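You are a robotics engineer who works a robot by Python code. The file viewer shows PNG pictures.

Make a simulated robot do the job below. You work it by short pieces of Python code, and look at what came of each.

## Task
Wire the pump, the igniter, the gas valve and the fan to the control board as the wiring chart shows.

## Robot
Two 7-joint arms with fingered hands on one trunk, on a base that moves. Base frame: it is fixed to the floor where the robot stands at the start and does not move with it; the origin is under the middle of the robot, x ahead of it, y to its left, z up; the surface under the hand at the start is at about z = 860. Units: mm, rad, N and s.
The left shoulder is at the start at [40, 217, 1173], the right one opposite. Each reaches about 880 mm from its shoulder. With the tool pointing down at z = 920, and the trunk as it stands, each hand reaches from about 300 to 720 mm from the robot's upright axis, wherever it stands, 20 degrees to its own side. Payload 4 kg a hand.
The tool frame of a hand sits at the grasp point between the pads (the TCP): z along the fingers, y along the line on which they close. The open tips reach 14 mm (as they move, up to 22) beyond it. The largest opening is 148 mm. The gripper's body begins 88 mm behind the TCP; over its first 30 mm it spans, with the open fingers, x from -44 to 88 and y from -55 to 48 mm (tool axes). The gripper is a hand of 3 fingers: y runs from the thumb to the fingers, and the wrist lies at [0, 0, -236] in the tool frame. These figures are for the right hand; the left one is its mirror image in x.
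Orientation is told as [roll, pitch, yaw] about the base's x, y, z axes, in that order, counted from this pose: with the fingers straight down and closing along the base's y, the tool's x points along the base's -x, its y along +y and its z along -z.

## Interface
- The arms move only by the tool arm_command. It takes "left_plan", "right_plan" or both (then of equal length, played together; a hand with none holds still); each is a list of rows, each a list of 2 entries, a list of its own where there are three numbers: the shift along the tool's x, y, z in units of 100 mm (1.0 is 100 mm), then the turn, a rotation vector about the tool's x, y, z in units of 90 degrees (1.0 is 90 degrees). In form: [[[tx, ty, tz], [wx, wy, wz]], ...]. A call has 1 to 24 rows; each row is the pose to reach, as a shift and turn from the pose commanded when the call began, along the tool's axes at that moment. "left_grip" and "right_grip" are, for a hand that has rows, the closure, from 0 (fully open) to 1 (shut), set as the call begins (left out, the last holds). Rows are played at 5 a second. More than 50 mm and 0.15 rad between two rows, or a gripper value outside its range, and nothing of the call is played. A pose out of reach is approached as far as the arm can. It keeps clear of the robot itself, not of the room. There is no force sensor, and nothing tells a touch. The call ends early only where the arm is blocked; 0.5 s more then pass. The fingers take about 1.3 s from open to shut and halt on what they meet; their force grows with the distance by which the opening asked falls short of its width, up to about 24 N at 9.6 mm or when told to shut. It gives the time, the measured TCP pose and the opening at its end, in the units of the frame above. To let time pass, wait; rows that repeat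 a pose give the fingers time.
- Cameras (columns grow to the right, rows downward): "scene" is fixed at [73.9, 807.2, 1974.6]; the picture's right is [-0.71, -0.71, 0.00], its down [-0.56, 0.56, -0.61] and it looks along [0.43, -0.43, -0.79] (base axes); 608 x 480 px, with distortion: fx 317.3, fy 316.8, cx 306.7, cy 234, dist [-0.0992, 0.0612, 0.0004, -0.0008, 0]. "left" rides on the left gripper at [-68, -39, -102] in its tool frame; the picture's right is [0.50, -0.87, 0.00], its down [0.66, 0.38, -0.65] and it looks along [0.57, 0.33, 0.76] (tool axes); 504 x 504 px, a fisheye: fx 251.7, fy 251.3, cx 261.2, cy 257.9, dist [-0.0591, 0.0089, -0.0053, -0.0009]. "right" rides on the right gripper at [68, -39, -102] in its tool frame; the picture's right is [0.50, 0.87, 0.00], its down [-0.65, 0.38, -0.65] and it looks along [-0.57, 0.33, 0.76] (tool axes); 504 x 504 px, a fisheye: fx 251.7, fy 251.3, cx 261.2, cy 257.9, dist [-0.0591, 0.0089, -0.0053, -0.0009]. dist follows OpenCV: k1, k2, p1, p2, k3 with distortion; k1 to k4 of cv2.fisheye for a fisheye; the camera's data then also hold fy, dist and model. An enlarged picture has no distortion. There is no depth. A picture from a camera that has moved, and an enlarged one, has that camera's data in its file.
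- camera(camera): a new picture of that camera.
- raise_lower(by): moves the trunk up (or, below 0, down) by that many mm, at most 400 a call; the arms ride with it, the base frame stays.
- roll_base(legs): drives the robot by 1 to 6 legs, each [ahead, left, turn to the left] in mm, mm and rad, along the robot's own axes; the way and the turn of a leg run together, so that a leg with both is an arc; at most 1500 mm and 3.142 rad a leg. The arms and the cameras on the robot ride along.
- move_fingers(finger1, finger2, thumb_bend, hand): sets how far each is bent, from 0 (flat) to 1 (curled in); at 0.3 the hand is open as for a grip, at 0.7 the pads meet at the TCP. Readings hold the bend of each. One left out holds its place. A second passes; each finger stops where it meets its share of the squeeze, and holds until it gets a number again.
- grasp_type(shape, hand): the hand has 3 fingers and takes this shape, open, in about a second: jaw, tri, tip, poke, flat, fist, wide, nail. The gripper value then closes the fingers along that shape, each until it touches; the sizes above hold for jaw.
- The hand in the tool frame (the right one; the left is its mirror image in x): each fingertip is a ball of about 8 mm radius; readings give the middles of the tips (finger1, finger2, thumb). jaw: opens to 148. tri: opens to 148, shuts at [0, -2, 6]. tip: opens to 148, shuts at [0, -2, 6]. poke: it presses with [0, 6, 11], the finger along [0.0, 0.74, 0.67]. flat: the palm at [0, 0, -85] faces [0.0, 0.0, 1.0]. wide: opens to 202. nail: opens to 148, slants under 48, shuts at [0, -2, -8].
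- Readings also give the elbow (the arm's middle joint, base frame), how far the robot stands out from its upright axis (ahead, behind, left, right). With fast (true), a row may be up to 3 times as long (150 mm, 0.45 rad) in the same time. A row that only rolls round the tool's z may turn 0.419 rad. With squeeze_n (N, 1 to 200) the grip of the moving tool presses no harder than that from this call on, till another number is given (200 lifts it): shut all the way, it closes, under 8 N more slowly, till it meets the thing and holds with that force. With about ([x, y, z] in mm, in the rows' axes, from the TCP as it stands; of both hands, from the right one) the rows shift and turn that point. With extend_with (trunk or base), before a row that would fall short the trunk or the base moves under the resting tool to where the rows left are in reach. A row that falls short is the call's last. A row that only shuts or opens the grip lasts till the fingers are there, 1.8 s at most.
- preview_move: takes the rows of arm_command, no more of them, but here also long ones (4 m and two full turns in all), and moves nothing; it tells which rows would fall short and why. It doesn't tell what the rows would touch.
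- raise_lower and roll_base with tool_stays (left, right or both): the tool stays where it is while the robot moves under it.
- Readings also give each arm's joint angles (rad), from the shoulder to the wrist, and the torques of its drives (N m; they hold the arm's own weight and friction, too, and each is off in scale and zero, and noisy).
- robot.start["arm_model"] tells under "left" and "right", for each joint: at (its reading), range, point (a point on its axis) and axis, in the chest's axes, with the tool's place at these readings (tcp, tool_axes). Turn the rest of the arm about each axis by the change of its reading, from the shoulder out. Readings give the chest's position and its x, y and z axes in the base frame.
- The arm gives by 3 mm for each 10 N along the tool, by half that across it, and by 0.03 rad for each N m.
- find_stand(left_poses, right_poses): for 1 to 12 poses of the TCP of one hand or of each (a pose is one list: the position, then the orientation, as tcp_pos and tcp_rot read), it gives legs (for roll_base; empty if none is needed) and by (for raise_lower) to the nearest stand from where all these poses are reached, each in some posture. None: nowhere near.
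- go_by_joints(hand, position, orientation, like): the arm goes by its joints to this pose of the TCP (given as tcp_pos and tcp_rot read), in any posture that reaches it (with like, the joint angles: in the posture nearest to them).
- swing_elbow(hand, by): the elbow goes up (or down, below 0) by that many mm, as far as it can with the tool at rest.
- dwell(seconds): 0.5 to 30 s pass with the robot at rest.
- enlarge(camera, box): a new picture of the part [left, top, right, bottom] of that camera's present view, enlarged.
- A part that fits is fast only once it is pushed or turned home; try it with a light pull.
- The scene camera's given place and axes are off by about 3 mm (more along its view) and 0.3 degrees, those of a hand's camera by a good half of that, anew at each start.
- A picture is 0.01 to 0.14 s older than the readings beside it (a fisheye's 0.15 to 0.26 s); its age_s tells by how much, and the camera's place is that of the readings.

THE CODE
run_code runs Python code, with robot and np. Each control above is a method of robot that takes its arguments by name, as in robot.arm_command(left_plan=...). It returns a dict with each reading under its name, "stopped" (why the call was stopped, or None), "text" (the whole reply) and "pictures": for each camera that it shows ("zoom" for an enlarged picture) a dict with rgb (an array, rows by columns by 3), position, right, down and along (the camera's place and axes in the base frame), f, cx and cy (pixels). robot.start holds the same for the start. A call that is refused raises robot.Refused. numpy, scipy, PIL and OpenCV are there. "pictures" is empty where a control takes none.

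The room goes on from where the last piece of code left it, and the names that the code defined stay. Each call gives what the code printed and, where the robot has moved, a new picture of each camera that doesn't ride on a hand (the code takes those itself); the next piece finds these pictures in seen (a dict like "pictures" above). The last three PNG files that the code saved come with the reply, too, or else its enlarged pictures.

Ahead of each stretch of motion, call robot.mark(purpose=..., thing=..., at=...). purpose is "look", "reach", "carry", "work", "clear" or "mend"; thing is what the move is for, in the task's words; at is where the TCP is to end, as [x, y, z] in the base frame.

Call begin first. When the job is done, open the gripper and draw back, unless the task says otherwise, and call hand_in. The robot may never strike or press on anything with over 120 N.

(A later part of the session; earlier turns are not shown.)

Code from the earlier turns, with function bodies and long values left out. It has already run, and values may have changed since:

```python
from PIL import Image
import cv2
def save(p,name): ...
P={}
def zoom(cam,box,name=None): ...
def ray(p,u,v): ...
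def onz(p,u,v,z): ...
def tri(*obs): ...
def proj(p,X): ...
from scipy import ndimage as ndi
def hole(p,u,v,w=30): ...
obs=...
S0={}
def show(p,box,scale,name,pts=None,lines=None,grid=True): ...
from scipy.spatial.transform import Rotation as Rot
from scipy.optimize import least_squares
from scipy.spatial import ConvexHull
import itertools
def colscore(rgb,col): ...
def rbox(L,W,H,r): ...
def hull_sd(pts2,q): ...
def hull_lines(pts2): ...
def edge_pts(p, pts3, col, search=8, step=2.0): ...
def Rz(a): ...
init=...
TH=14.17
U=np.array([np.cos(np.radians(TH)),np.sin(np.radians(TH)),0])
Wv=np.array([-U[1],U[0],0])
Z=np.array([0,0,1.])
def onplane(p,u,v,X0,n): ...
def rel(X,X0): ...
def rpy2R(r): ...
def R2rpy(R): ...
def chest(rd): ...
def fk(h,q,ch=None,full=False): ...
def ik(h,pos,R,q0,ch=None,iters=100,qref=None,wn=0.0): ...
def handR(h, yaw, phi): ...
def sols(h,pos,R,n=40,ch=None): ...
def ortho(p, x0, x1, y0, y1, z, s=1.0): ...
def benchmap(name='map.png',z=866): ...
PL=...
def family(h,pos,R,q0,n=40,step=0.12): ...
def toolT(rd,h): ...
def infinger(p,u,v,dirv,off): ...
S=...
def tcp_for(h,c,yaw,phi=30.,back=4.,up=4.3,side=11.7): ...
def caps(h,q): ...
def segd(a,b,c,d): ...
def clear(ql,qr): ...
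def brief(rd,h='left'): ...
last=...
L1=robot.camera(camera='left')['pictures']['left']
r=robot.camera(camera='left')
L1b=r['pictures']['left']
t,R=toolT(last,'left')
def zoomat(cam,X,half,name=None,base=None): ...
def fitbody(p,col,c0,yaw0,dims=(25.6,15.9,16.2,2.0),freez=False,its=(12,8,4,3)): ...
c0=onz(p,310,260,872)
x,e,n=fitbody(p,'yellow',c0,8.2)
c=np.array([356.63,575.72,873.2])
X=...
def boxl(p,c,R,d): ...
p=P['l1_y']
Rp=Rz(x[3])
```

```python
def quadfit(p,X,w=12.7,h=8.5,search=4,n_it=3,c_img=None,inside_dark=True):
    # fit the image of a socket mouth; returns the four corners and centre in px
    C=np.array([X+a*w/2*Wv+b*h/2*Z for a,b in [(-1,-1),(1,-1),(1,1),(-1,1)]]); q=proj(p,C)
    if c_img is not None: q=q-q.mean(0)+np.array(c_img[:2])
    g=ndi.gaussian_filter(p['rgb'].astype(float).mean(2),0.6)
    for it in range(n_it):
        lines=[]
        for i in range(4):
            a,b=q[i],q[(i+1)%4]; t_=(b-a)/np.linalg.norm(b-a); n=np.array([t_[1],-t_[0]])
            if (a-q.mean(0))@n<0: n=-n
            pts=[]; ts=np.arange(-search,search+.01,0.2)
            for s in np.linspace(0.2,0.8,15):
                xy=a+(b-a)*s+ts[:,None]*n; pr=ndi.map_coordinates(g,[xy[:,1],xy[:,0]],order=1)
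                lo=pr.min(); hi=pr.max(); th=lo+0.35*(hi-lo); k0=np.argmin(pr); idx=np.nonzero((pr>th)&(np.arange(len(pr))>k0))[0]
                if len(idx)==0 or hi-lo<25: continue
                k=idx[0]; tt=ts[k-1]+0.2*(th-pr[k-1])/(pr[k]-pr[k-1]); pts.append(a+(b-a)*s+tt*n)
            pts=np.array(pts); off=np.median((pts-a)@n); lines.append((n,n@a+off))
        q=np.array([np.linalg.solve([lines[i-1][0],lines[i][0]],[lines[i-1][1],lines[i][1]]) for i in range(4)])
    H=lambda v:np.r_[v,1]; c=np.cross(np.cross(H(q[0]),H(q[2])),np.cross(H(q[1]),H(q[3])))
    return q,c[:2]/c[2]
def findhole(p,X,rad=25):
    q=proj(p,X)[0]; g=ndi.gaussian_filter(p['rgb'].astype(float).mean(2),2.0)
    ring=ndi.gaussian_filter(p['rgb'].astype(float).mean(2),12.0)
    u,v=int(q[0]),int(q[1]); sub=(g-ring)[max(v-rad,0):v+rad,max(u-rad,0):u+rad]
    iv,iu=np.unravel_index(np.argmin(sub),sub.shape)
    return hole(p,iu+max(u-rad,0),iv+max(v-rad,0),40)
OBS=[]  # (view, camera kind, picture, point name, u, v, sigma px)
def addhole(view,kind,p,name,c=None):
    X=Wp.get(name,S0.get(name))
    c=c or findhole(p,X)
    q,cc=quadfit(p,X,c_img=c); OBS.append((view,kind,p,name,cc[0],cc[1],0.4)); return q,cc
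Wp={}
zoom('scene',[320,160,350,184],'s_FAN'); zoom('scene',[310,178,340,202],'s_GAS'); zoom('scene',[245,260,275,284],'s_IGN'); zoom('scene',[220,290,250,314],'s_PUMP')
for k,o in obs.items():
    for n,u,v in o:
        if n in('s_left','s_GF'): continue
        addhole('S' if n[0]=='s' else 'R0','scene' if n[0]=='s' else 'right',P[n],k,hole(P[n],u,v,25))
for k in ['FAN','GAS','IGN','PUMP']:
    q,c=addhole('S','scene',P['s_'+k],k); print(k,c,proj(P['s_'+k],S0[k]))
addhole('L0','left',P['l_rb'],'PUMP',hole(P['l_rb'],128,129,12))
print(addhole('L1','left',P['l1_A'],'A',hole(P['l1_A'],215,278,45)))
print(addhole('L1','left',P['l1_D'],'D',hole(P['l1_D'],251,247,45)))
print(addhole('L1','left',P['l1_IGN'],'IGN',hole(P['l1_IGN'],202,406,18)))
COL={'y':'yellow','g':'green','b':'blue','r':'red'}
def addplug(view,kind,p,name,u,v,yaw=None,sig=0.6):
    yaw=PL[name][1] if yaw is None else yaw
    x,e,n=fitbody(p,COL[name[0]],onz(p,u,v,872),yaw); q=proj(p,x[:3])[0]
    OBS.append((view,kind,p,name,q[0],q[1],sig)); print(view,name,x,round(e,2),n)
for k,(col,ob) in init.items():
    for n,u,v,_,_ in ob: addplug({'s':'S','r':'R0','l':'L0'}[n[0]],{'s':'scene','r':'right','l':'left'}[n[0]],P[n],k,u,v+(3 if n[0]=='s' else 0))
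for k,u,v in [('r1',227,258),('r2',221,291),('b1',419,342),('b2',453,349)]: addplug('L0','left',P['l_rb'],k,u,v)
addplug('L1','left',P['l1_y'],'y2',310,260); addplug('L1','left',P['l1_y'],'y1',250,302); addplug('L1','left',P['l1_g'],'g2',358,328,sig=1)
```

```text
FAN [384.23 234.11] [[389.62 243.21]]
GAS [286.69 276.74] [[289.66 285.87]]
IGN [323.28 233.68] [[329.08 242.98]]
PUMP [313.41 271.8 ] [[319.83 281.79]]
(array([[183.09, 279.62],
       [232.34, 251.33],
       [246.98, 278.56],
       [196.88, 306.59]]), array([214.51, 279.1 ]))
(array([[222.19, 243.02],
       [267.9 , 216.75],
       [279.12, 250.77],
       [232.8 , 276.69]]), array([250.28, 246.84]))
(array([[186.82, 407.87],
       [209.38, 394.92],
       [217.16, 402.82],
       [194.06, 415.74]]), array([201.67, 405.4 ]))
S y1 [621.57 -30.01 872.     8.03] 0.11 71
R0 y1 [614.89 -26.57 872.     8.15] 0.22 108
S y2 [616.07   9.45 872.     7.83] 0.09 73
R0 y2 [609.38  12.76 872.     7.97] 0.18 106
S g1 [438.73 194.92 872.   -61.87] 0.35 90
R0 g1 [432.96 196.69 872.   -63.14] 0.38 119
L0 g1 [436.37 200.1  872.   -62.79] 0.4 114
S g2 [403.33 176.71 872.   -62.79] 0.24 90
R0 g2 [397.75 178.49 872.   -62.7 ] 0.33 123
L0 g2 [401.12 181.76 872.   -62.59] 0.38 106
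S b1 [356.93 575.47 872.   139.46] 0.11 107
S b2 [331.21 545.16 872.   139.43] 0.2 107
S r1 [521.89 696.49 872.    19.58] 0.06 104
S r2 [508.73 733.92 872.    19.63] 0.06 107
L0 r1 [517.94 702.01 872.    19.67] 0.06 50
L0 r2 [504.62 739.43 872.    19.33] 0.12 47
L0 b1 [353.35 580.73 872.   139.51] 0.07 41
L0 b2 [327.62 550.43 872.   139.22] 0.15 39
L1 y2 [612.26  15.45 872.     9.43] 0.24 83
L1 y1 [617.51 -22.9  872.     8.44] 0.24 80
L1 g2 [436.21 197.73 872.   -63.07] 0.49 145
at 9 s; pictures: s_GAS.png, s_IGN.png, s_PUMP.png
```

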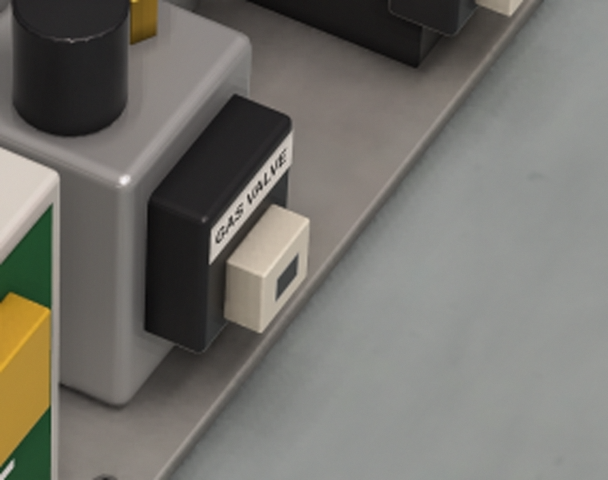

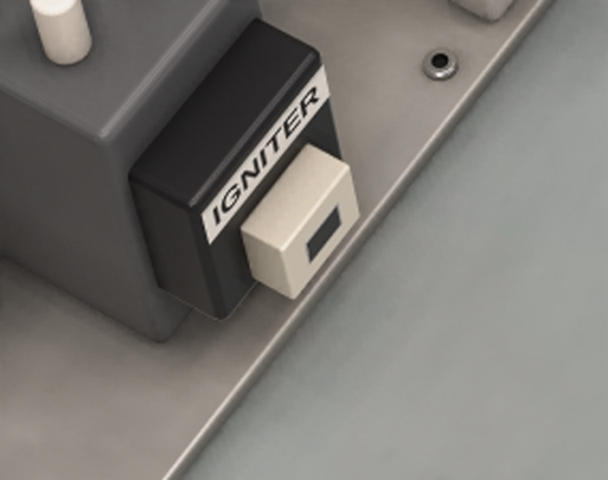

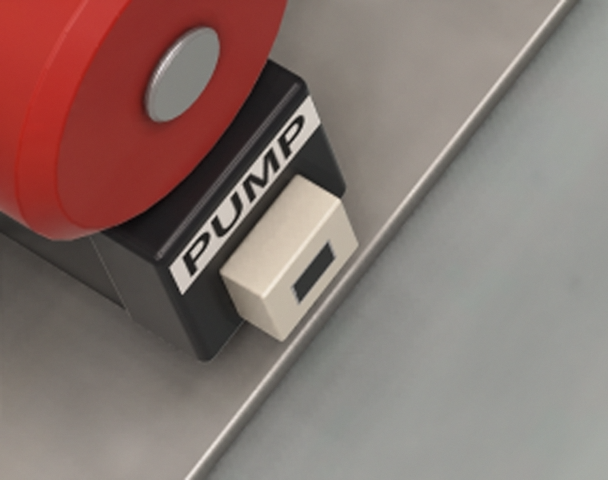

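```python
o=OBS[-1]; OBS[-1]=o[:3]+('g1',)+o[4:]
SOCK=['A','B','C','D','E','F','GAS','IGN','PUMP','FAN']
def camR(p): 
    M=np.stack([p['right'],p['down'],p['along']],1).astype(float); u_,s_,v_=np.linalg.svd(M); return u_@v_
def corr(p,m,vw=np.zeros(6)):
    Rc=camR(p); q=dict(p)
    q['position']=np.array(p['position'])+Rc@m[:3]+vw[:3]
    Rn=Rot.from_rotvec(vw[3:]*1e-3).as_matrix()@Rc@Rot.from_rotvec(m[3:]*1e-3).as_matrix()
    q['right'],q['down'],q['along']=Rn.T; return q
MC={k:np.zeros(6) for k in('scene','left','right')}; VW={}
def BA(verbose=True):
    global U,Wv,TH,ZP
    views=sorted({o[0] for o in OBS if o[1]!='scene'}); plugs=sorted({o[3] for o in OBS if o[3] not in SOCK})
    A0=S0['A']; ws=[(S0[k]-A0)@Wv for k in SOCK[6:]]
    def p0(k):
        o=[o for o in OBS if o[3]==k][0]; return onz(o[2],o[4],o[5],872)[:2]
    x0=np.r_[np.zeros(18),np.zeros(6*len(views)),A0,TH,43.7,ws,np.zeros(8),872,np.concatenate([p0(k) for k in plugs])]
    nv=18+6*len(views)
    def unpack(x):
        mc=dict(zip(('scene','left','right'),x[:18].reshape(3,6))); vw=dict(zip(views,x[18:nv].reshape(-1,6)))
        A=x[nv:nv+3]; th=x[nv+3]; Rb=Rz(th); W={}
        for i,k in enumerate(SOCK):
            W[k]=A+Rb@np.array([0,-i*x[nv+4],0]) if i<6 else A+Rb@np.array([x[nv+9+2*(i-6)],x[nv+5+i-6],x[nv+10+2*(i-6)]])
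        zp=x[nv+17]
        for i,k in enumerate(plugs): W[k]=np.r_[x[nv+18+2*i:nv+20+2*i],zp]
        return mc,vw,W,th,zp
    def res(x):
        mc,vw,W,th,zp=unpack(x); r=[]; cache={}
        for v,kind,p,n,u,vv,sg in OBS:
            if id(p) not in cache: cache[id(p)]=corr(p,mc[kind],vw.get(v,np.zeros(6)))
            r.append((proj(cache[id(p)],W[n])[0]-[u,vv])/(sg*1.5))
        r.append(mc['scene']/[3,3,5,5,5,5])
        for k in('left','right'): r.append(mc[k]/[1.7,1.7,1.7,3,3,3])
        for v in views: r.append(vw[v]/[0.7,0.7,0.7,1.2,1.2,1.2])
        r.append(x[nv+9:nv+17]/0.15)
        return np.concatenate(r)
    s=least_squares(res,x0,loss='soft_l1',f_scale=2,x_scale='jac')
    mc,vw,W,th,zp=unpack(s.x); MC.update(mc); VW.update(vw); Wp.update(W); TH=th; U=Rz(th)[:,0]; Wv=Rz(th)[:,1]; ZP=zp
    sd=np.sqrt(np.diag(np.linalg.inv(s.jac.T@s.jac)))
    if verbose:
        print('mc',mc,'sd left',sd[6:12]); print('vw',vw); print('th',th,'pitch',s.x[nv+4],'zp',zp,'sd',sd[nv+17],'A sd',sd[nv:nv+3],'dev',s.x[nv+9:nv+17])
        print({k:v for k,v in W.items()})
        e=s.fun[:2*len(OBS)].reshape(-1,2); print('rms',np.sqrt((e**2).mean()),[(OBS[i][0],OBS[i][3],e[i].round(1).tolist()) for i in range(len(OBS)) if abs(e[i]).max()>2])
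BA()
```

```text
mc {'scene': array([-0.48, -0.17, -3.9 , -3.86, -0.63, -2.31]), 'left': array([ 0.8 , -0.53, -0.56, -1.13, -0.65,  1.81]), 'right': array([-0.34,  1.11,  0.93, -1.48,  0.12, -0.85])} sd left [0.88 1.25 1.06 1.96 1.91 1.62]
vw {'L0': array([-0.06, -0.14, -0.12, -0.34,  0.04,  0.12]), 'L1': array([-0.17,  0.03,  0.06, -0.07, -0.18, -0.52]), 'R0': array([ 0.24,  0.07,  0.  ,  0.05, -0.24,  0.11])}
th 14.187279344727246 pitch 43.841747655442084 zp 869.8227385563147 sd 1.8117023712962477 A sd [1.28 0.88 1.72] dev [-0.01  0.01 -0.03 -0.02 -0.01 -0.02 -0.01 -0.01]
{'A': array([669.62, 363.25, 916.23]), 'B': array([680.37, 320.75, 916.23]), 'C': array([691.12, 278.24, 916.23]), 'D': array([701.86, 235.74, 916.23]), 'E': array([712.61, 193.23, 916.23]), 'F': array([723.35, 150.73, 916.23]), 'GAS': array([758.72,  10.79, 916.24]), 'IGN': array([636.63, 493.67, 916.21]), 'PUMP': array([597.57, 648.21, 916.21]), 'FAN': array([ 800.23, -153.41,  916.22]), 'b1': array([353.45, 579.53, 869.82]), 'b2': array([327.7 , 549.07, 869.82]), 'g1': array([436.06, 198.2 , 869.82]), 'g2': array([400.65, 179.89, 869.82]), 'r1': array([518.62, 701.34, 869.82]), 'r2': array([505.37, 738.85, 869.82]), 'y1': array([619.17, -25.89, 869.82]), 'y2': array([613.62,  13.5 , 869.82])}
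rms 0.18261900503238876 []
at 9 s; pictures: none, as the robot has not moved
```

```python
from scipy.spatial.transform import Slerp
CMD={'left':(np.array([520.,260,1010]),handR('left',5,32)),'right':toolT(robot.start,'right')}
def rows_for(h,poses):
    p0,R_=CMD[h]
    return [[list(map(float,R_.T@(p-p0)/100)),list(map(float,Rot.from_matrix(R_.T@R).as_rotvec()/(np.pi/2)))] for p,R in poses]
def path(h,wps,vmax=42.,wmax=0.125,smooth=25.,nmin=1,start=None):
    # smooth path through way points, eased at both ends
    pts=[start or CMD[h]]+list(wps)
    Ps=[];Q=[]
    for (a,Ra),(b,Rb) in zip(pts[:-1],pts[1:]):
        rv=Rot.from_matrix(Ra.T@Rb).as_rotvec(); n=max(int(max(np.linalg.norm(b-a),np.linalg.norm(rv)*vmax/wmax)),1)
        for s in np.arange(n)/n: Ps.append(a+(b-a)*s); Q.append(Rot.from_matrix(Ra@Rot.from_rotvec(rv*s).as_matrix()).as_quat())
    Ps.append(pts[-1][0]); Q.append(Rot.from_matrix(pts[-1][1]).as_quat()); Ps=np.array(Ps); Q=np.array(Q)
    for i in range(1,len(Q)):
        if Q[i]@Q[i-1]<0: Q[i]*=-1
    if smooth and len(wps)>1:
        k=min(int(3*smooth),len(Ps)-1)
        def sm(A):
            B=np.vstack([2*A[0]-A[k:0:-1],A,2*A[-1]-A[-2:-k-2:-1]]); return ndi.gaussian_filter1d(B,smooth,axis=0,truncate=k/smooth)[k:-k]
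        Ps=sm(Ps); Q=sm(Q)
    Rs=Rot.from_quat(Q); dl=np.maximum(np.linalg.norm(np.diff(Ps,axis=0),axis=1),(Rs[:-1].inv()*Rs[1:]).magnitude()*vmax/wmax); d=np.r_[0,np.cumsum(dl+1e-9)]
    n=nmin
    while True:
        w=np.minimum(np.minimum(np.arange(1,n+1),np.arange(n,0,-1))/2.5,1.); st=w/w.sum()*d[-1]
        if st.max()<=vmax: break
        n+=1
    ss=np.minimum(np.cumsum(st),d[-1]); sl=Slerp(d,Rs)
    return [(np.array([np.interp(s,d,Ps[:,j]) for j in range(3)]),sl(s).as_matrix()) for s in ss]
def play(h,poses,**kw):
    global last
    for i in range(0,len(poses),24):
        ch=poses[i:i+24]
        last=robot.arm_command(**{h+'_plan':rows_for(h,ch)},**kw)
        if last['stopped']: print('STOPPED',last['text']); return False
        CMD[h]=ch[-1]
    return True
def prev(h,poses):
    r=robot.preview_move(**{h+'_plan':rows_for(h,poses[-24:])}); print(r['text'][:600])
def thumb_pose(h,X,yaw,tip=(0,-34.4,6.2),phi=30.):
    R=handR(h,yaw,phi); return np.array(X)-R@np.array(tip),R
c=Wp['y1']; yaw=8.1; Rp=Rz(yaw)
hover=thumb_pose('left',c+Rp@[-3,19,6+40],yaw)
ps=path('left',[(hover[0]+[-15,50,45],hover[1]),hover]); print(len(ps),hover[0]); prev('left',ps)
robot.mark(purpose='reach',thing='yellow lead plug',at=list(map(float,hover[0]-[0,0,40])))
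play('left',ps); brief(last); print(CMD['left'][0],R2rpy(CMD['left'][1]))
L2=robot.camera(camera='left')['pictures']['left']; save(L2,'a.png')
zoomat('left',(Wp['y1']+Wp['y2'])/2,70,'l2_y',L2)
```

```text
10 [615.3  -42.   921.19]
every row is in reach
left fingertips at the last pose, as now bent (base frame): [[612.0, -48.0, 912.0], [627.0, -45.0, 920.0], [613.0, -8.0, 916.0]]
None t 12.5 [614.7, -41.7, 921.1] [0.0, 0.526, -3.002] q [1.433, 0.052, -1.518, 1.408, 1.499, -1.881, 0.522] elb [406.2, 203.9, 1127.3] tips [[-7.6, 5.2, 6.0], [9.7, 4.5, 6.2], [0.0, -34.4, 6.4]] tq [21.43, -1.2, 7.08, 0.2, -0.54, -0.12, -0.16] chest [4.3, 0.3, 1174.9]
[615.3  -42.   921.19] [ 0.    0.52 -3.  ]
at 13 s; pictures: scene, a.png, l2_y.png
```

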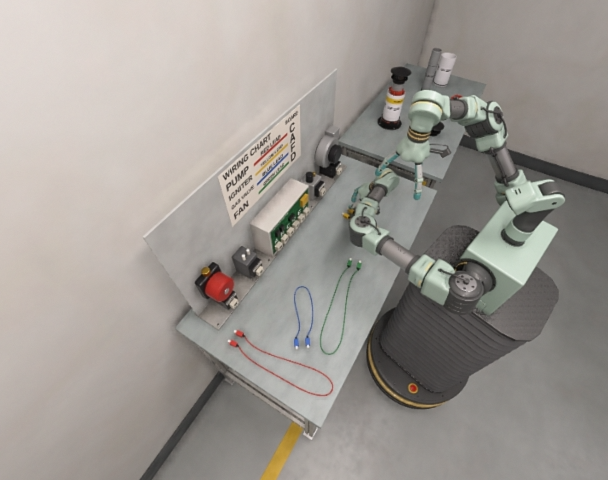

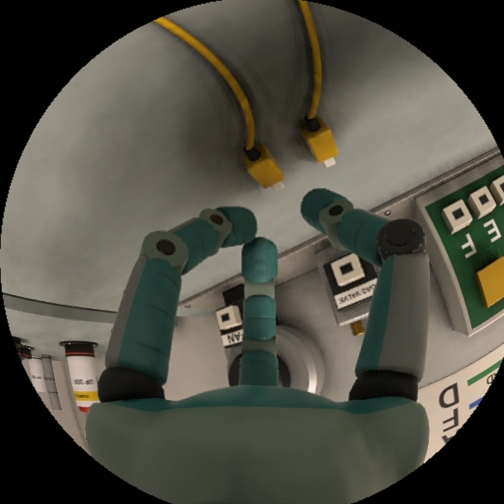

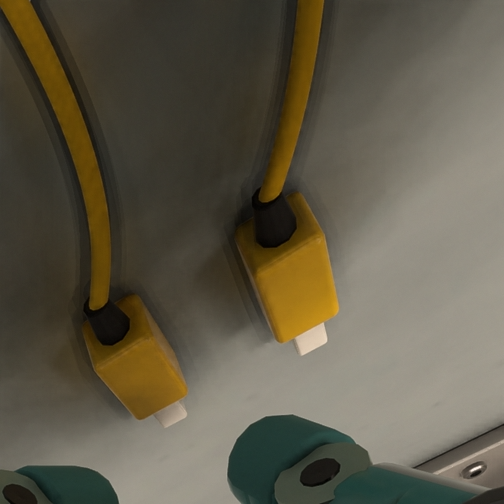

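```python
t,R=toolT(last,'left'); print('cam in tool',R.T@(L2['position']-t),R.T@L2['right']*100,R.T@L2['along']*100)
def colscore(rgb,col):
    f=rgb.astype(float); R,G,B=f[...,0],f[...,1],f[...,2]
    if col=='red': return R-np.maximum(G,B)
    if col=='green': return G-np.maximum(R,B)
    if col=='blue': return B-np.maximum(R,G)
    if col=='yellow': return np.minimum(R,G*1.2)-B
def zoomc(cam,X,half,name,base):
    # enlarged picture centred on a world point
    u,v=proj(corr(base,MC[cam]),X).mean(0); H,W=base['rgb'].shape[:2]; hw=half*W/H
    u=np.clip(u,hw,W-hw); v=np.clip(v,half,H-half)
    p=zoom(cam,[int(round(u-hw)),int(round(v-half)),int(round(u+hw)),int(round(v+half))]); 
    if name: P[name]=p
    return p
def obs_sockets(view,cam,base,names,half=28,rad=14):
    ims=[]
    for k in names:
        p=zoomc(cam,Wp[k],half,view+'_'+k,base); pc=corr(p,MC[cam])
        try:
            c=findhole(pc,Wp[k],rad); q,cc=quadfit(pc,Wp[k],c_img=c); pr=proj(pc,Wp[k])[0]
            sg=max(0.4,p['f']/3000)
            OBS.append((view,cam,p,k,cc[0],cc[1],sg)); print(k,cc,'pred',pr,'f',p['f'],rel(onplane(pc,cc[0],cc[1],Wp[k],U),Wp[k]), [rel(onplane(pc,a,b,Wp[k],U),onplane(pc,cc[0],cc[1],Wp[k],U))[1:].round(1).tolist() for a,b in q])
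            ims.append(show(p,(0,0,p['rgb'].shape[1],p['rgb'].shape[0]),1,None,lines=list(zip(q,np.roll(q,1,0))),grid=False))
        except Exception as ex: print(k,'fail',ex); ims.append(p['rgb'])
    return np.hstack(ims)
im=obs_sockets('L2','left',L2,['F','E','GAS','FAN']); Image.fromarray(im).save('a.png')
ims=[]
for k in('y1','y2'):
    p=zoomc('left',Wp[k],40,'l2_'+k,L2); pc=corr(p,MC['left'])
    x,e,n=fitbody(pc,'yellow',Wp[k],8.1,freez=True,its=(20,12,6,4)); print(k,x,e,n,Wp[k])
    q=proj(pc,x[:3])[0]; OBS.append(('L2','left',p,k,q[0],q[1],1.2))
    Rp=Rz(x[3])
    ims.append(show(p,(0,0,504,504),1,None,lines=hull_lines(proj(pc,rbox(25.6,15.9,16.2,2)@Rp.T+x[:3]))+boxl(pc,x[:3]+17.8*Rp[:,0],Rp,[10,7.6,11.4]),grid=False))
Image.fromarray(np.hstack(ims)).save('b.png')
BA()
```

```text
cam in tool [ -68.77  -38.07 -103.4 ] [ 50.06 -86.57   0.03] [56.44 32.65 75.81]
F [181.32 278.34] pred [197.69 277.19] f 774.1 [-0.   -2.55 -1.25] [[-6.6, -4.5], [6.5, -4.5], [6.6, 4.5], [-6.5, 4.5]]
E [238.39 277.92] pred [253.17 275.87] f 569.5 [ 0.  -2.6 -1.1] [[-6.5, -4.5], [6.4, -4.4], [6.5, 4.5], [-6.4, 4.4]]
GAS [213.64 244.45] pred [233.93 247.48] f 1880.1 [ 0.   -2.26 -1.4 ] [[-6.6, -4.5], [6.5, -4.5], [6.6, 4.5], [-6.5, 4.5]]
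FAN [250.99 235.84] pred [261.44 242.09] f 1880.1 [-0.   -1.94 -1.69] [[-6.6, -4.5], [6.5, -4.5], [6.6, 4.5], [-6.5, 4.5]]
y1 [620.2  -27.83 868.24   7.91] 0.17302550475395861 260 [619.17 -25.89 869.82]
y2 [614.5   11.61 868.43   7.56] 0.18772865104913805 240 [613.62  13.5  869.82]
mc {'scene': array([-1.08,  0.02, -6.74, -3.91, -0.8 , -2.58]), 'left': array([ 1.28, -1.02, -0.49, -1.22, -0.76,  0.89]), 'right': array([-0.8 ,  1.03,  0.64, -1.33, -0.09, -0.98])} sd left [0.77 1.19 1.   1.74 1.64 1.35]
vw {'L0': array([-0.13, -0.16,  0.08, -0.15,  0.05, -0.06]), 'L1': array([ 0.14, -0.31, -0.61,  0.26,  0.14, -0.81]), 'L2': array([-0.24,  0.4 ,  0.37, -0.35, -0.28,  0.56]), 'R0': array([ 0.24, -0.02,  0.03,  0.01, -0.24,  0.11])}
th 14.205791301538975 pitch 44.01094033724409 zp 868.106510089869 sd 1.5146552280081038 A sd [1.03 0.8  1.46] dev [-0.01  0.01 -0.03 -0.02 -0.01 -0.03 -0.02 -0.02]
{'A': array([670.95, 363.65, 914.51]), 'B': array([681.75, 320.98, 914.51]), 'C': array([692.55, 278.32, 914.51]), 'D': array([703.35, 235.65, 914.51]), 'E': array([714.15, 192.99, 914.51]), 'F': array([724.95, 150.32, 914.51]), 'GAS': array([760.5 ,   9.87, 914.52]), 'IGN': array([637.8 , 494.49, 914.5 ]), 'PUMP': array([598.56, 649.56, 914.49]), 'FAN': array([ 802.19, -154.85,  914.49]), 'b1': array([353.54, 580.58, 868.11]), 'b2': array([327.71, 550.  , 868.11]), 'g1': array([436.52, 197.98, 868.11]), 'g2': array([401.01, 179.59, 868.11]), 'r1': array([519.24, 702.87, 868.11]), 'r2': array([505.93, 740.51, 868.11]), 'y1': array([620.28, -26.91, 868.11]), 'y2': array([614.7 ,  12.64, 868.11])}
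rms 0.18805494854139507 []
at 13 s; pictures: b.png
```

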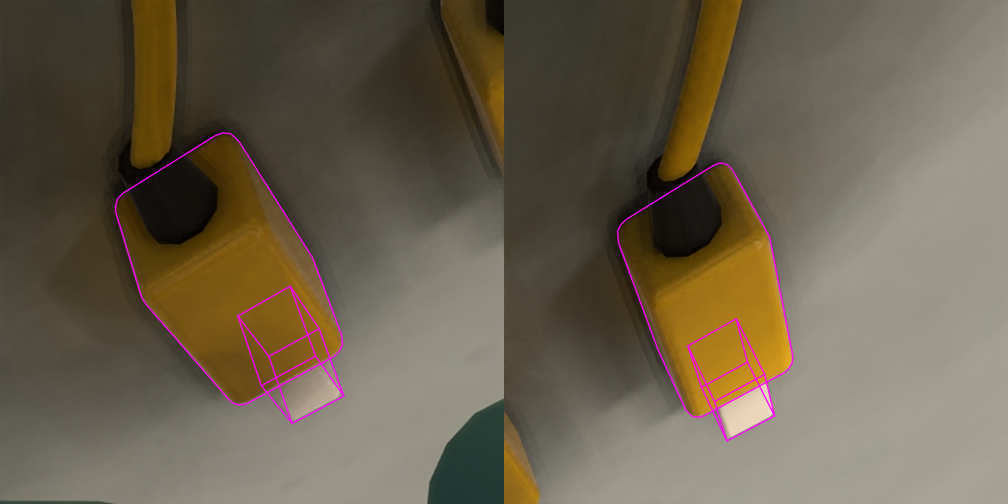

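```python
CT={'left':np.array([-67.5,-39.8,-102.4])}
CR={'left':np.array([[0.5,-0.866,0.0004],[0.6555,0.378,-0.6536],[0.5655,0.3267,0.7573]]).T}
u_,s_,v_=np.linalg.svd(CR['left']); CR['left']=u_@v_
def tool_from_cam(h,p,view=None):
    pc=corr(p,MC[h],VW.get(view,np.zeros(6))); R=camR(p)@CR[h].T
    R=Rot.from_rotvec(VW.get(view,np.zeros(6))[3:]*1e-3).as_matrix()@R
    return pc['position']-R@CT[h],R
tt,Rt=tool_from_cam('left',L2,'L2'); OFF=tt-CMD['left'][0]; print('true - cmd',OFF,Rot.from_matrix(Rt@CMD['left'][1].T).as_rotvec()*1e3)
def tip_rows(h,c,yaw,off,hh=13.5,a=-3.,thetas=(0,12,25,38,50,62),tip=(0,-34.4,6.2)):
    Rp=Rz(yaw); sg=1 if h=='left' else -1   # thumb side
    out=[]
    for th in thetas:
        t_=np.radians(th); s=-24*np.cos(t_)+hh*np.sin(t_); z=24*np.sin(t_)+hh*np.cos(t_)
        out.append(thumb_pose(h,c+Rp@[a,sg*(-8-s),z-8]-off,yaw,tip))
    st=thumb_pose(h,c+Rp@[a,sg*19,hh-8+0.5]-off,yaw,tip)
    return st,out
st,arc=tip_rows('left',Wp['y1'],7.9,OFF)
ps=path('left',[st],vmax=14)+[st]+arc
print(np.array([p for p,R in ps]))
robot.mark(purpose='work',thing='yellow lead plug: roll it a quarter turn to match the socket',at=list(map(float,arc[-1][0])))
play('left',ps); brief(last)
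L3=robot.camera(camera='left')['pictures']['left']; save(L3,'a.png')
p=zoomc('left',Wp['y1']+[2,-16,0],50,'l3',L3); save(p,'b.png')
```

```text
true - cmd [-2.6   0.47 -0.07] [ 1.03 -1.04 -1.38]
[[615.91 -42.24 914.25]
 [617.13 -42.73 900.37]
 [618.34 -43.22 886.48]
 [618.95 -43.47 879.54]
 [618.95 -43.47 879.54]
 [619.36 -46.44 879.04]
 [619.82 -49.74 883.74]
 [620.46 -54.32 887.92]
 [621.2  -59.71 890.96]
 [621.96 -65.18 892.6 ]
 [622.75 -70.86 893.07]]
None t 15.2 [623.1, -71.0, 893.1] [-0.002, 0.526, -3.002] q [1.381, -0.04, -1.525, 1.262, 1.414, -1.808, 0.456] elb [396.4, 170.3, 1111.9] tips [[-7.6, 5.2, 6.0], [9.7, 4.5, 6.2], [0.0, -34.4, 6.4]] tq [20.19, -2.59, 6.22, 0.55, -0.57, -0.11, -0.1] chest [4.4, -0.2, 1174.9]
at 15 s; pictures: scene, a.png, b.png
```

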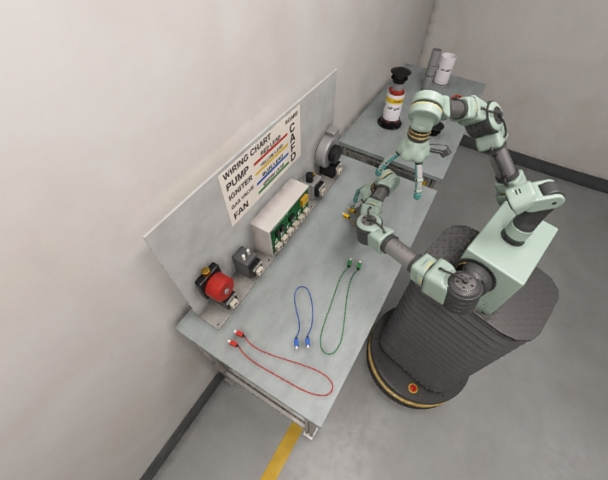

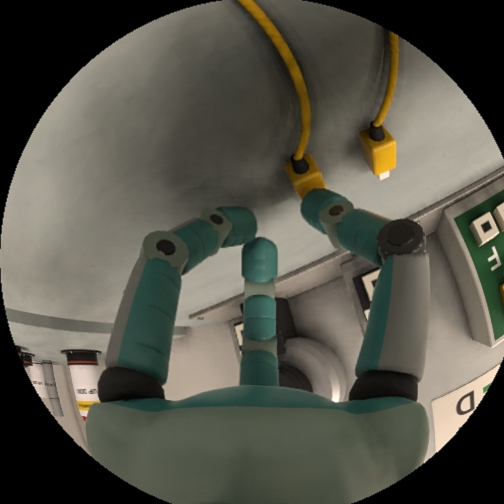

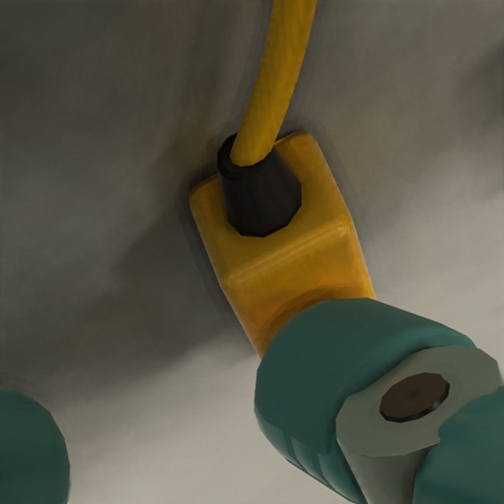

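```python
DIM=(26,16,16,2.0)
pc=corr(P['l3'],MC['left'])
x,e,n=fitbody(pc,'yellow',np.r_[Wp['y1'][:2]+[2,-16],868.],7.9,dims=DIM,its=(25,15,6,4)); print(x,e,n, Rz(7.9).T@(x[:3]-Wp['y1']))
Rp=Rz(x[3]); show(P['l3'],(0,0,504,504),1,'a.png',lines=hull_lines(proj(pc,rbox(*DIM)@Rp.T+x[:3])),grid=False)
tt,Rt=tool_from_cam('left',L3); print('true - cmd',tt-CMD['left'][0],Rot.from_matrix(Rt@CMD['left'][1].T).as_rotvec()*1e3)
sc=robot.camera(camera='scene')['pictures']['scene']; save(zoomc('scene',x[:3],16,'s3',sc),'b.png')
rc=robot.camera(camera='right')['pictures']['right']; save(zoomc('right',x[:3],30,'r3',rc),'c.png')
```

```text
[619.26 -40.49 868.     2.64] 1.3828065908012945 10 [ -2.88 -13.31  -0.11]
true - cmd [-0.7  -0.29  1.07] [ 0.4  -2.56  3.1 ]
at 15 s; pictures: a.png, b.png, c.png
```

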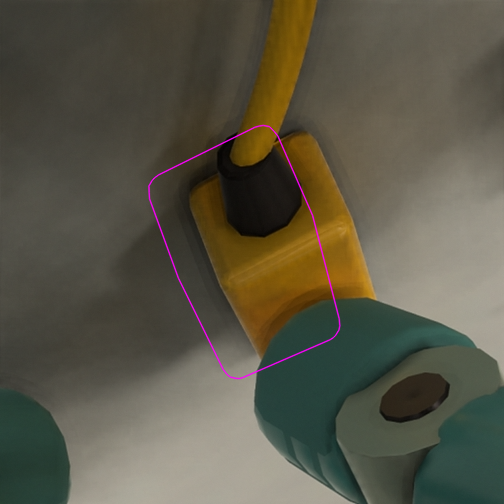

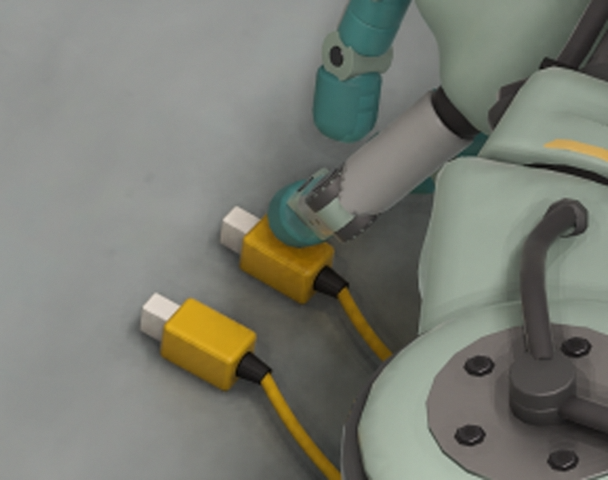

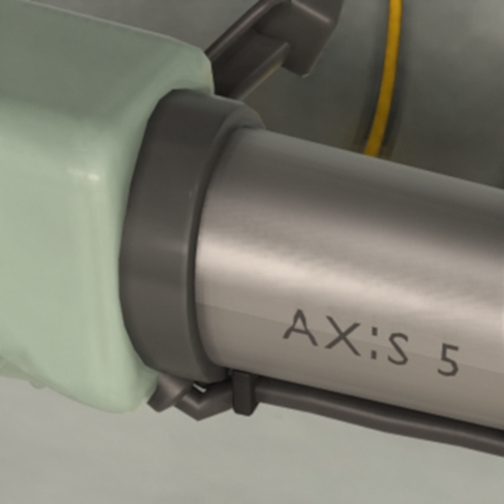

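```python
def chroma(rgb,col):
    f=ndi.gaussian_filter(rgb.astype(float),(0.8,0.8,0)); R,G,B=f[...,0],f[...,1],f[...,2]; s=f.max(2)+12
    return {'red':(R-np.maximum(G,B)),'green':(G-np.maximum(R,B)),'blue':(B-np.maximum(R,G)),'yellow':(np.minimum(R,G*1.35)-B)}[col]/s
THR={'red':0.33,'green':0.16,'blue':0.22,'yellow':0.42}
def contour_pts(p,col,c3,rad_mm=24,dbg=False):
    rgb=p['rgb']; ch=chroma(rgb,col); m=(ch>THR[col]).astype(np.uint8)
    q=proj(p,c3)[0]; pxmm=p['f']/((np.array(c3)-p['position'])@p['along'])
    k=max(int(5.5*pxmm)|1,3)
    mo=cv2.morphologyEx(m,cv2.MORPH_OPEN,cv2.getStructuringElement(cv2.MORPH_ELLIPSE,(k,k)))
    lab,n=ndi.label(mo); dd=ndi.distance_transform_edt(lab==0,return_indices=True)[1]
    qi=(int(np.clip(q[1],0,m.shape[0]-1)),int(np.clip(q[0],0,m.shape[1]-1)))
    core=lab==lab[dd[0][qi],dd[1][qi]]
    k2=max(int(3*pxmm)|1,3); near=cv2.dilate(core.astype(np.uint8),cv2.getStructuringElement(cv2.MORPH_ELLIPSE,(k2,k2)))
    mm=(m&near); lab2,n2=ndi.label(mm); mm=np.isin(lab2,np.unique(lab2[core]))&(mm>0)
    cs=cv2.findContours(mm.astype(np.uint8),cv2.RETR_EXTERNAL,cv2.CHAIN_APPROX_NONE)[0]; c=np.concatenate([x[:,0] for x in cs]).astype(float)[::2]
    sm=ndi.gaussian_filter(mm.astype(float),2.0); gy,gx=np.gradient(sm); raw=ndi.gaussian_filter(colscore(rgb,col),0.7)
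    f=ndi.gaussian_filter(rgb.astype(float),(1,1,0)); out=[]; ts=np.arange(-4,4.01,0.25)
    for u,v in c:
        if min(u,v)<7 or u>m.shape[1]-8 or v>m.shape[0]-8: continue
        n=-np.array([gx[int(v),int(u)],gy[int(v),int(u)]]); 
        if np.linalg.norm(n)<1e-3: continue
        n/=np.linalg.norm(n); o=np.array([u,v])+5*n; oc=f[int(round(o[1])),int(round(o[0]))]
        if ch[int(round(o[1])),int(round(o[0]))]>THR[col]: continue
        if (min(oc[1],oc[2])-oc[0])>0.18*(oc.max()+8) and not(col=='blue' and oc[2]>oc[1]*1.15): continue   # teal finger
        xy=np.array([u,v])+ts[:,None]*n; pr=ndi.map_coordinates(raw,[xy[:,1],xy[:,0]],order=1)
        th=(pr[:8].mean()+pr[-4:].mean())/2; idx=np.nonzero(pr>th)[0]
        if len(idx)==0 or idx[-1]>=len(ts)-1: continue
        j=idx[-1]; out.append(np.array([u,v])+(ts[j]+0.25*(pr[j]-th)/(pr[j]-pr[j+1]+1e-9))*n)
    return np.array(out),pxmm
BODY=rbox(*DIM)
def plugR(yaw,pitch=0,roll=0): return Rot.from_euler('ZYX',[yaw,pitch,roll],degrees=True).as_matrix()
def fitplug(ps,col,c0,ypr0,free=(1,1,0,1,0,0),prior=None,name=None,body=None):
    body=BODY if body is None else body
    ps=ps if isinstance(ps,list) else [ps]
    x0=np.r_[c0,ypr0].astype(float); fr=np.array(free,bool); Es=[contour_pts(p,col,c0) for p in ps]
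    def res(z):
        x=x0.copy(); x[fr]=z; B=body@plugR(*x[3:]).T+x[:3]
        r=[hull_sd(proj(p,B),E)/max(0.5,0.08*pm) for p,(E,pm) in zip(ps,Es)]
        return np.concatenate(r)
    z=x0[fr]
    for fs in (30,8,2,1):
        s=least_squares(lambda z:np.r_[res(z),((z-x0[fr])/np.array(prior)[fr] if prior is not None else [])],z,loss='cauchy',f_scale=fs); z=s.x
    x=x0.copy(); x[fr]=z; r=res(z); inl=abs(r)<2
    sd=np.sqrt(np.diag(np.linalg.pinv(s.jac.T@s.jac)))*2
    if name:
        ims=[]; Rp=plugR(*x[3:])
        for p,(E,pm) in zip(ps,Es):
            H,W=p['rgb'].shape[:2]
            im=show(p,(0,0,W,H),1,None,lines=hull_lines(proj(p,body@Rp.T+x[:3])),grid=False)
            for u,v in E[::2]: im[int(round(v)),int(round(u))]=(0,255,255)
            ims.append(np.pad(im,((0,504-H),(0,0),(0,0))))
        Image.fromarray(np.hstack(ims)).save(name)
    print('fit',x,'sd',sd,'n',len(r),'inl',inl.sum(),'med',np.median(abs(r[inl])).round(2))
    return x
# body size from the close views of L2
for d in [(26,16,16,2),(26,16,16,1.5),(26,16,16,1.)]:
  for k in('y1','y2'):
    fitplug(corr(P['l2_'+k],MC['left'],VW['L2']),'yellow',Wp[k],[8,0,0],free=(1,1,1,1,0,0),body=rbox(*d))
zoomc('left',Wp['y2'],40,'l3_y2',L3)
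x2=fitplug(corr(P['l3_y2'],MC['left']),'yellow',Wp['y2'],[8,0,0],free=(1,1,1,1,0,0))
x1=fitplug(corr(P['l3'],MC['left']),'yellow',Wp['y1']+[1,-9,0],[8,0,0],free=(1,1,1,1,0,0),name='a.png')
xs=fitplug(corr(P['s3'],MC['scene']),'yellow',Wp['y1']+[1,-9,0],[8,0,0],name='b.png')
```

```text
fit [620.88 -26.97 867.47   7.86   0.     0.  ] sd [0.15 0.02 0.12 0.1 ] n 335 inl 269 med 0.28
fit [615.77  12.96 867.05   7.82   0.     0.  ] sd [0.48 0.14 0.38 0.16] n 278 inl 158 med 0.29
fit [622.54 -27.07 865.98   7.95   0.     0.  ] sd [0.18 0.02 0.15 0.12] n 335 inl 258 med 0.38
fit [617.28  13.37 865.59   7.73   0.     0.  ] sd [0.55 0.17 0.44 0.16] n 278 inl 162 med 0.27
fit [623.99 -27.16 864.64   8.01   0.     0.  ] sd [0.26 0.02 0.2  0.13] n 335 inl 248 med 0.42
fit [639.8   19.53 848.1   -1.49   0.     0.  ] sd [0.79 0.22 0.69 0.45] n 278 inl 62 med 0.53
fit [616.32   9.39 868.59   7.79   0.     0.  ] sd [0.14 0.08 0.09 0.12] n 311 inl 233 med 0.28
fit [611.79 -36.83 868.48   5.71   0.     0.  ] sd [0.41 0.06 0.21 0.36] n 227 inl 71 med 0.25
fit [620.29 -32.13 868.11   5.74   0.     0.  ] sd [0.1  0.07 0.64] n 101 inl 74 med 0.29
at 15 s; pictures: a.png, b.png
```

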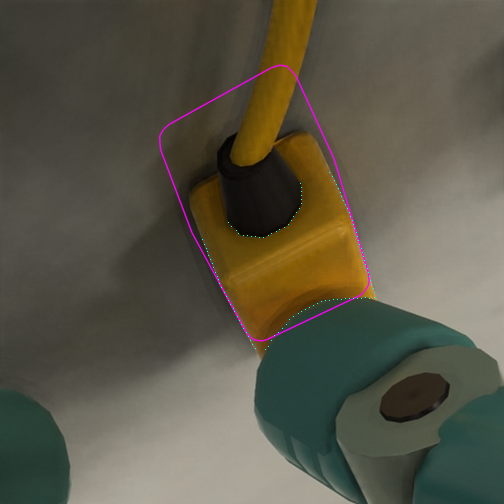

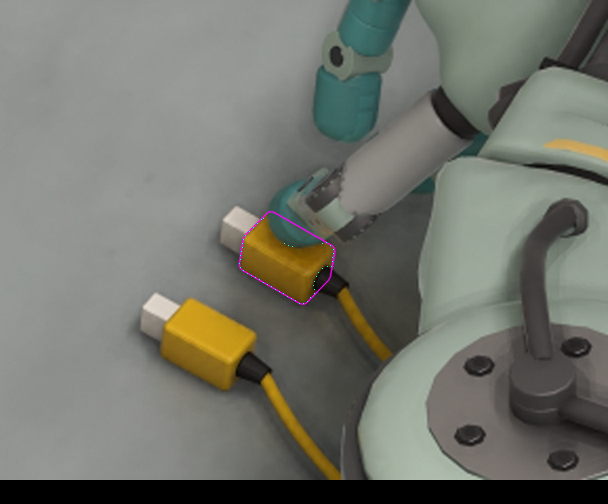

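```python
def ell(k): k=max(int(k)|1,3); return cv2.getStructuringElement(cv2.MORPH_ELLIPSE,(k,k))
def contour_pts(p,col,c3,gate=None):
    rgb=p['rgb']; ch=chroma(rgb,col); m=(ch>THR[col]).astype(np.uint8)
    q=proj(p,c3)[0]; pxmm=p['f']/((np.array(c3)-p['position'])@p['along'])
    mo=cv2.morphologyEx(m,cv2.MORPH_OPEN,ell(5.5*pxmm))
    if mo.sum()==0: mo=m
    lab,n=ndi.label(mo); dd=ndi.distance_transform_edt(lab==0,return_indices=True)[1]
    qi=(int(np.clip(q[1],0,m.shape[0]-1)),int(np.clip(q[0],0,m.shape[1]-1)))
    core=lab==lab[dd[0][qi],dd[1][qi]]
    near=(ndi.distance_transform_edt(~core)<12*pxmm)
    if gate is not None:
        g=np.zeros(m.shape,np.uint8); h=ConvexHull(gate); cv2.fillPoly(g,[gate[h.vertices].astype(np.int32)],1); near=ndi.distance_transform_edt(g==0)<1.5*pxmm+2
    mm=(m>0)&near; lab2,n2=ndi.label(mm); mm=np.isin(lab2,np.unique(lab2[core&mm]))&mm
    cs=cv2.findContours(mm.astype(np.uint8),cv2.RETR_EXTERNAL,cv2.CHAIN_APPROX_NONE)[0]; c=np.concatenate([x[:,0] for x in cs]).astype(float)[::2]
    sm=ndi.gaussian_filter(mm.astype(float),2.0); gy,gx=np.gradient(sm); raw=ndi.gaussian_filter(colscore(rgb,col),0.7)
    f=ndi.gaussian_filter(rgb.astype(float),(1,1,0)); out=[]; ts=np.arange(-4,4.01,0.25)
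    hull=ConvexHull(c); depth=-(c@hull.equations[:,:2].T+hull.equations[:,2]).max(1)
    for (u,v),dp in zip(c,depth):
        if dp>(max(0.35*pxmm,1.8) if gate is None else 1.6*pxmm+2): continue
        if min(u,v)<7 or u>m.shape[1]-8 or v>m.shape[0]-8: continue
        n=-np.array([gx[int(v),int(u)],gy[int(v),int(u)]]); 
        if np.linalg.norm(n)<1e-3: continue
        n/=np.linalg.norm(n); o=np.array([u,v])+5*n; oc=f[int(round(o[1])),int(round(o[0]))]
        if ch[int(round(o[1])),int(round(o[0]))]>THR[col]: continue
        if (min(oc[1],oc[2])-oc[0])>0.18*(oc.max()+8) and not(col=='blue' and oc[2]>oc[1]*1.15): continue
        xy=np.array([u,v])+ts[:,None]*n; pr=ndi.map_coordinates(raw,[xy[:,1],xy[:,0]],order=1)
        th=(pr[:8].mean()+pr[-4:].mean())/2; idx=np.nonzero(pr>th)[0]
        if len(idx)==0 or idx[-1]>=len(ts)-1: continue
        j=idx[-1]; out.append(np.array([u,v])+(ts[j]+0.25*(pr[j]-th)/(pr[j]-pr[j+1]+1e-9))*n)
    return np.array(out),pxmm
def fitplug(ps,col,c0,ypr0,free=(1,1,0,1,0,0),prior=None,name=None,body=None,nose=None,quiet=False):
    body=BODY if body is None else body
    ps=ps if isinstance(ps,list) else [ps]
    x0=np.r_[c0,ypr0].astype(float); fr=np.array(free,bool); x=x0.copy()
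    for stage in (0,1):
        B=body@plugR(*x[3:]).T+x[:3]
        Es=[contour_pts(p,col,x[:3],proj(p,B) if stage else None) for p in ps]
        def res(z):
            x=x0.copy(); x[fr]=z; B=body@plugR(*x[3:]).T+x[:3]
            return np.concatenate([hull_sd(proj(p,B),E)/max(0.5,0.08*pm) for p,(E,pm) in zip(ps,Es)])
        z=x[fr]
        for fs in ((30,8,2) if stage==0 else (3,1)):
            pr=np.array(prior if prior is not None else [8,8,2,15,10,10])[fr]
            s=least_squares(lambda z:np.r_[res(z),2*(z-x0[fr])/pr],z,loss='cauchy',f_scale=fs); z=s.x
        x=x0.copy(); x[fr]=z
    r=res(z); inl=abs(r)<2
    sd=np.sqrt(np.diag(np.linalg.pinv(s.jac.T@s.jac)))*2
    if name:
        ims=[]; Rp=plugR(*x[3:])
        for p,(E,pm) in zip(ps,Es):
            H,W=p['rgb'].shape[:2]; ls=hull_lines(proj(p,body@Rp.T+x[:3]))
            if nose is not None: ls+=boxl(p,x[:3]+18*Rp[:,0],Rp,[10]+list(nose))
            im=show(p,(0,0,W,H),1,None,lines=ls,grid=False)
            for u,v in E[::2]: im[int(round(v)),int(round(u))]=(0,255,255)
            ims.append(np.pad(im,((0,504-H),(0,0),(0,0))))
        Image.fromarray(np.hstack(ims)).save(name)
    if not quiet: print('fit',x,'sd',sd,'n',len(r),'inl',inl.sum(),'med',np.median(abs(r[inl])).round(2))
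    return x
for k in('y1','y2'): fitplug(corr(P['l2_'+k],MC['left'],VW['L2']),'yellow',Wp[k],[8,0,0],free=(1,1,1,1,0,0))
x2=fitplug(corr(P['l3_y2'],MC['left']),'yellow',Wp['y2'],[8,0,0],free=(1,1,1,1,0,0))
x1=fitplug(corr(P['l3'],MC['left']),'yellow',Wp['y1']+[1,-7,0],[8,0,0],free=(1,1,1,1,0,0),name='a.png')
xs=fitplug(corr(P['s3'],MC['scene']),'yellow',Wp['y1']+[1,-7,0],[8,0,0],nose=(7.6,11.4),name='b.png')
xs2=fitplug(corr(P['s3'],MC['scene']),'yellow',Wp['y2'],[8,0,0])
n0=len(OBS); im=obs_sockets('L3','left',L3,['F']); 
t,R=toolT(last,'left'); print('cam in tool',R.T@(L3['position']-t),R.T@L3['right']*100,R.T@L3['along']*100)
```

```text
fit [620.86 -26.97 867.48   7.86   0.     0.  ] sd [0.14 0.02 0.12 0.1 ] n 301 inl 280 med 0.28
fit [615.72  12.95 867.1    7.8    0.     0.  ] sd [0.16 0.05 0.14 0.13] n 263 inl 211 med 0.34
fit [616.24   9.35 868.63   7.8    0.     0.  ] sd [0.13 0.07 0.09 0.12] n 285 inl 256 med 0.19
fit [622.37 -35.78 868.66   5.75   0.     0.  ] sd [0.15 0.03 0.13 0.14] n 243 inl 196 med 0.24
fit [620.3  -32.13 868.11   5.75   0.     0.  ] sd [0.1  0.07 0.63] n 95 inl 75 med 0.33
fit [614.2   12.99 868.11   8.05   0.     0.  ] sd [0.08 0.07 0.62] n 125 inl 104 med 0.5
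F [271.64 280.7 ] pred [287.52 270.57] f 644.4 [-0.   -3.61  1.12] [[-6.6, -4.5], [6.5, -4.5], [6.6, 4.5], [-6.6, 4.5]]
cam in tool [ -67.65  -38.19 -104.07] [ 49.9  -86.66   0.14] [56.63 32.71 75.65]
at 15 s; pictures: a.png, b.png
```

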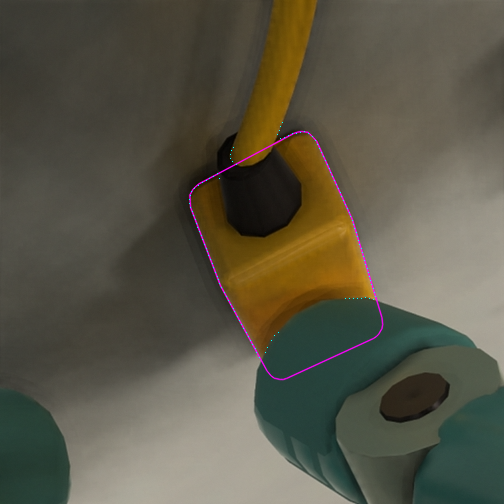

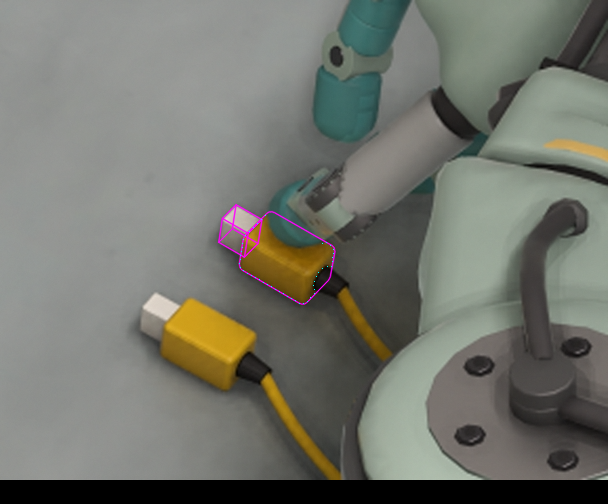

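```python
last=robot.dwell(seconds=0.5); brief(last)
L3b=robot.camera(camera='left')['pictures']['left']; print(L3b['position'],L3['position'],L3b['age_s'])
zoomc('left',Wp['y2'],40,'l3b_y2',L3b); zoomc('left',xs[:3],40,'l3b_y1',L3b)
x2=fitplug(corr(P['l3b_y2'],MC['left']),'yellow',Wp['y2'],[8,0,0],free=(1,1,1,1,0,0))
x1=fitplug(corr(P['l3b_y1'],MC['left']),'yellow',xs[:3],[6,0,0],free=(1,1,1,1,0,0),name='a.png')
t,R=toolT(last,'left'); tips=np.array([[-8.5,5,6.1],[9.2,4.8,6.1],[0,-34.4,6.2]])@R.T+t
pc=corr(P['s3'],MC['scene']); ls=[]
for c in tips: ls+=hull_lines(proj(pc,c+8*S))
show(P['s3'],(200,40,440,320),3,'b.png',lines=ls)
```

```text
None t 15.7 [623.0, -71.0, 892.9] [0.0, 0.526, -3.002] q [1.381, -0.04, -1.525, 1.262, 1.414, -1.808, 0.456] elb [396.4, 170.3, 1111.9] tips [[-7.6, 5.2, 6.0], [9.7, 4.5, 6.2], [0.0, -34.4, 6.4]] tq [20.32, -1.6, 6.53, 0.88, -0.51, -0.18, -0.16] chest [4.4, -0.0, 1174.9]
[508.  -48.7 949. ] [508.1 -48.8 949.2] 0.242
fit [616.04  11.27 868.5    7.81   0.     0.  ] sd [0.12 0.07 0.08 0.12] n 287 inl 258 med 0.2
fit [622.25 -33.85 868.43   5.73   0.     0.  ] sd [0.14 0.03 0.13 0.13] n 285 inl 236 med 0.17
at 16 s; pictures: scene, a.png, b.png
```

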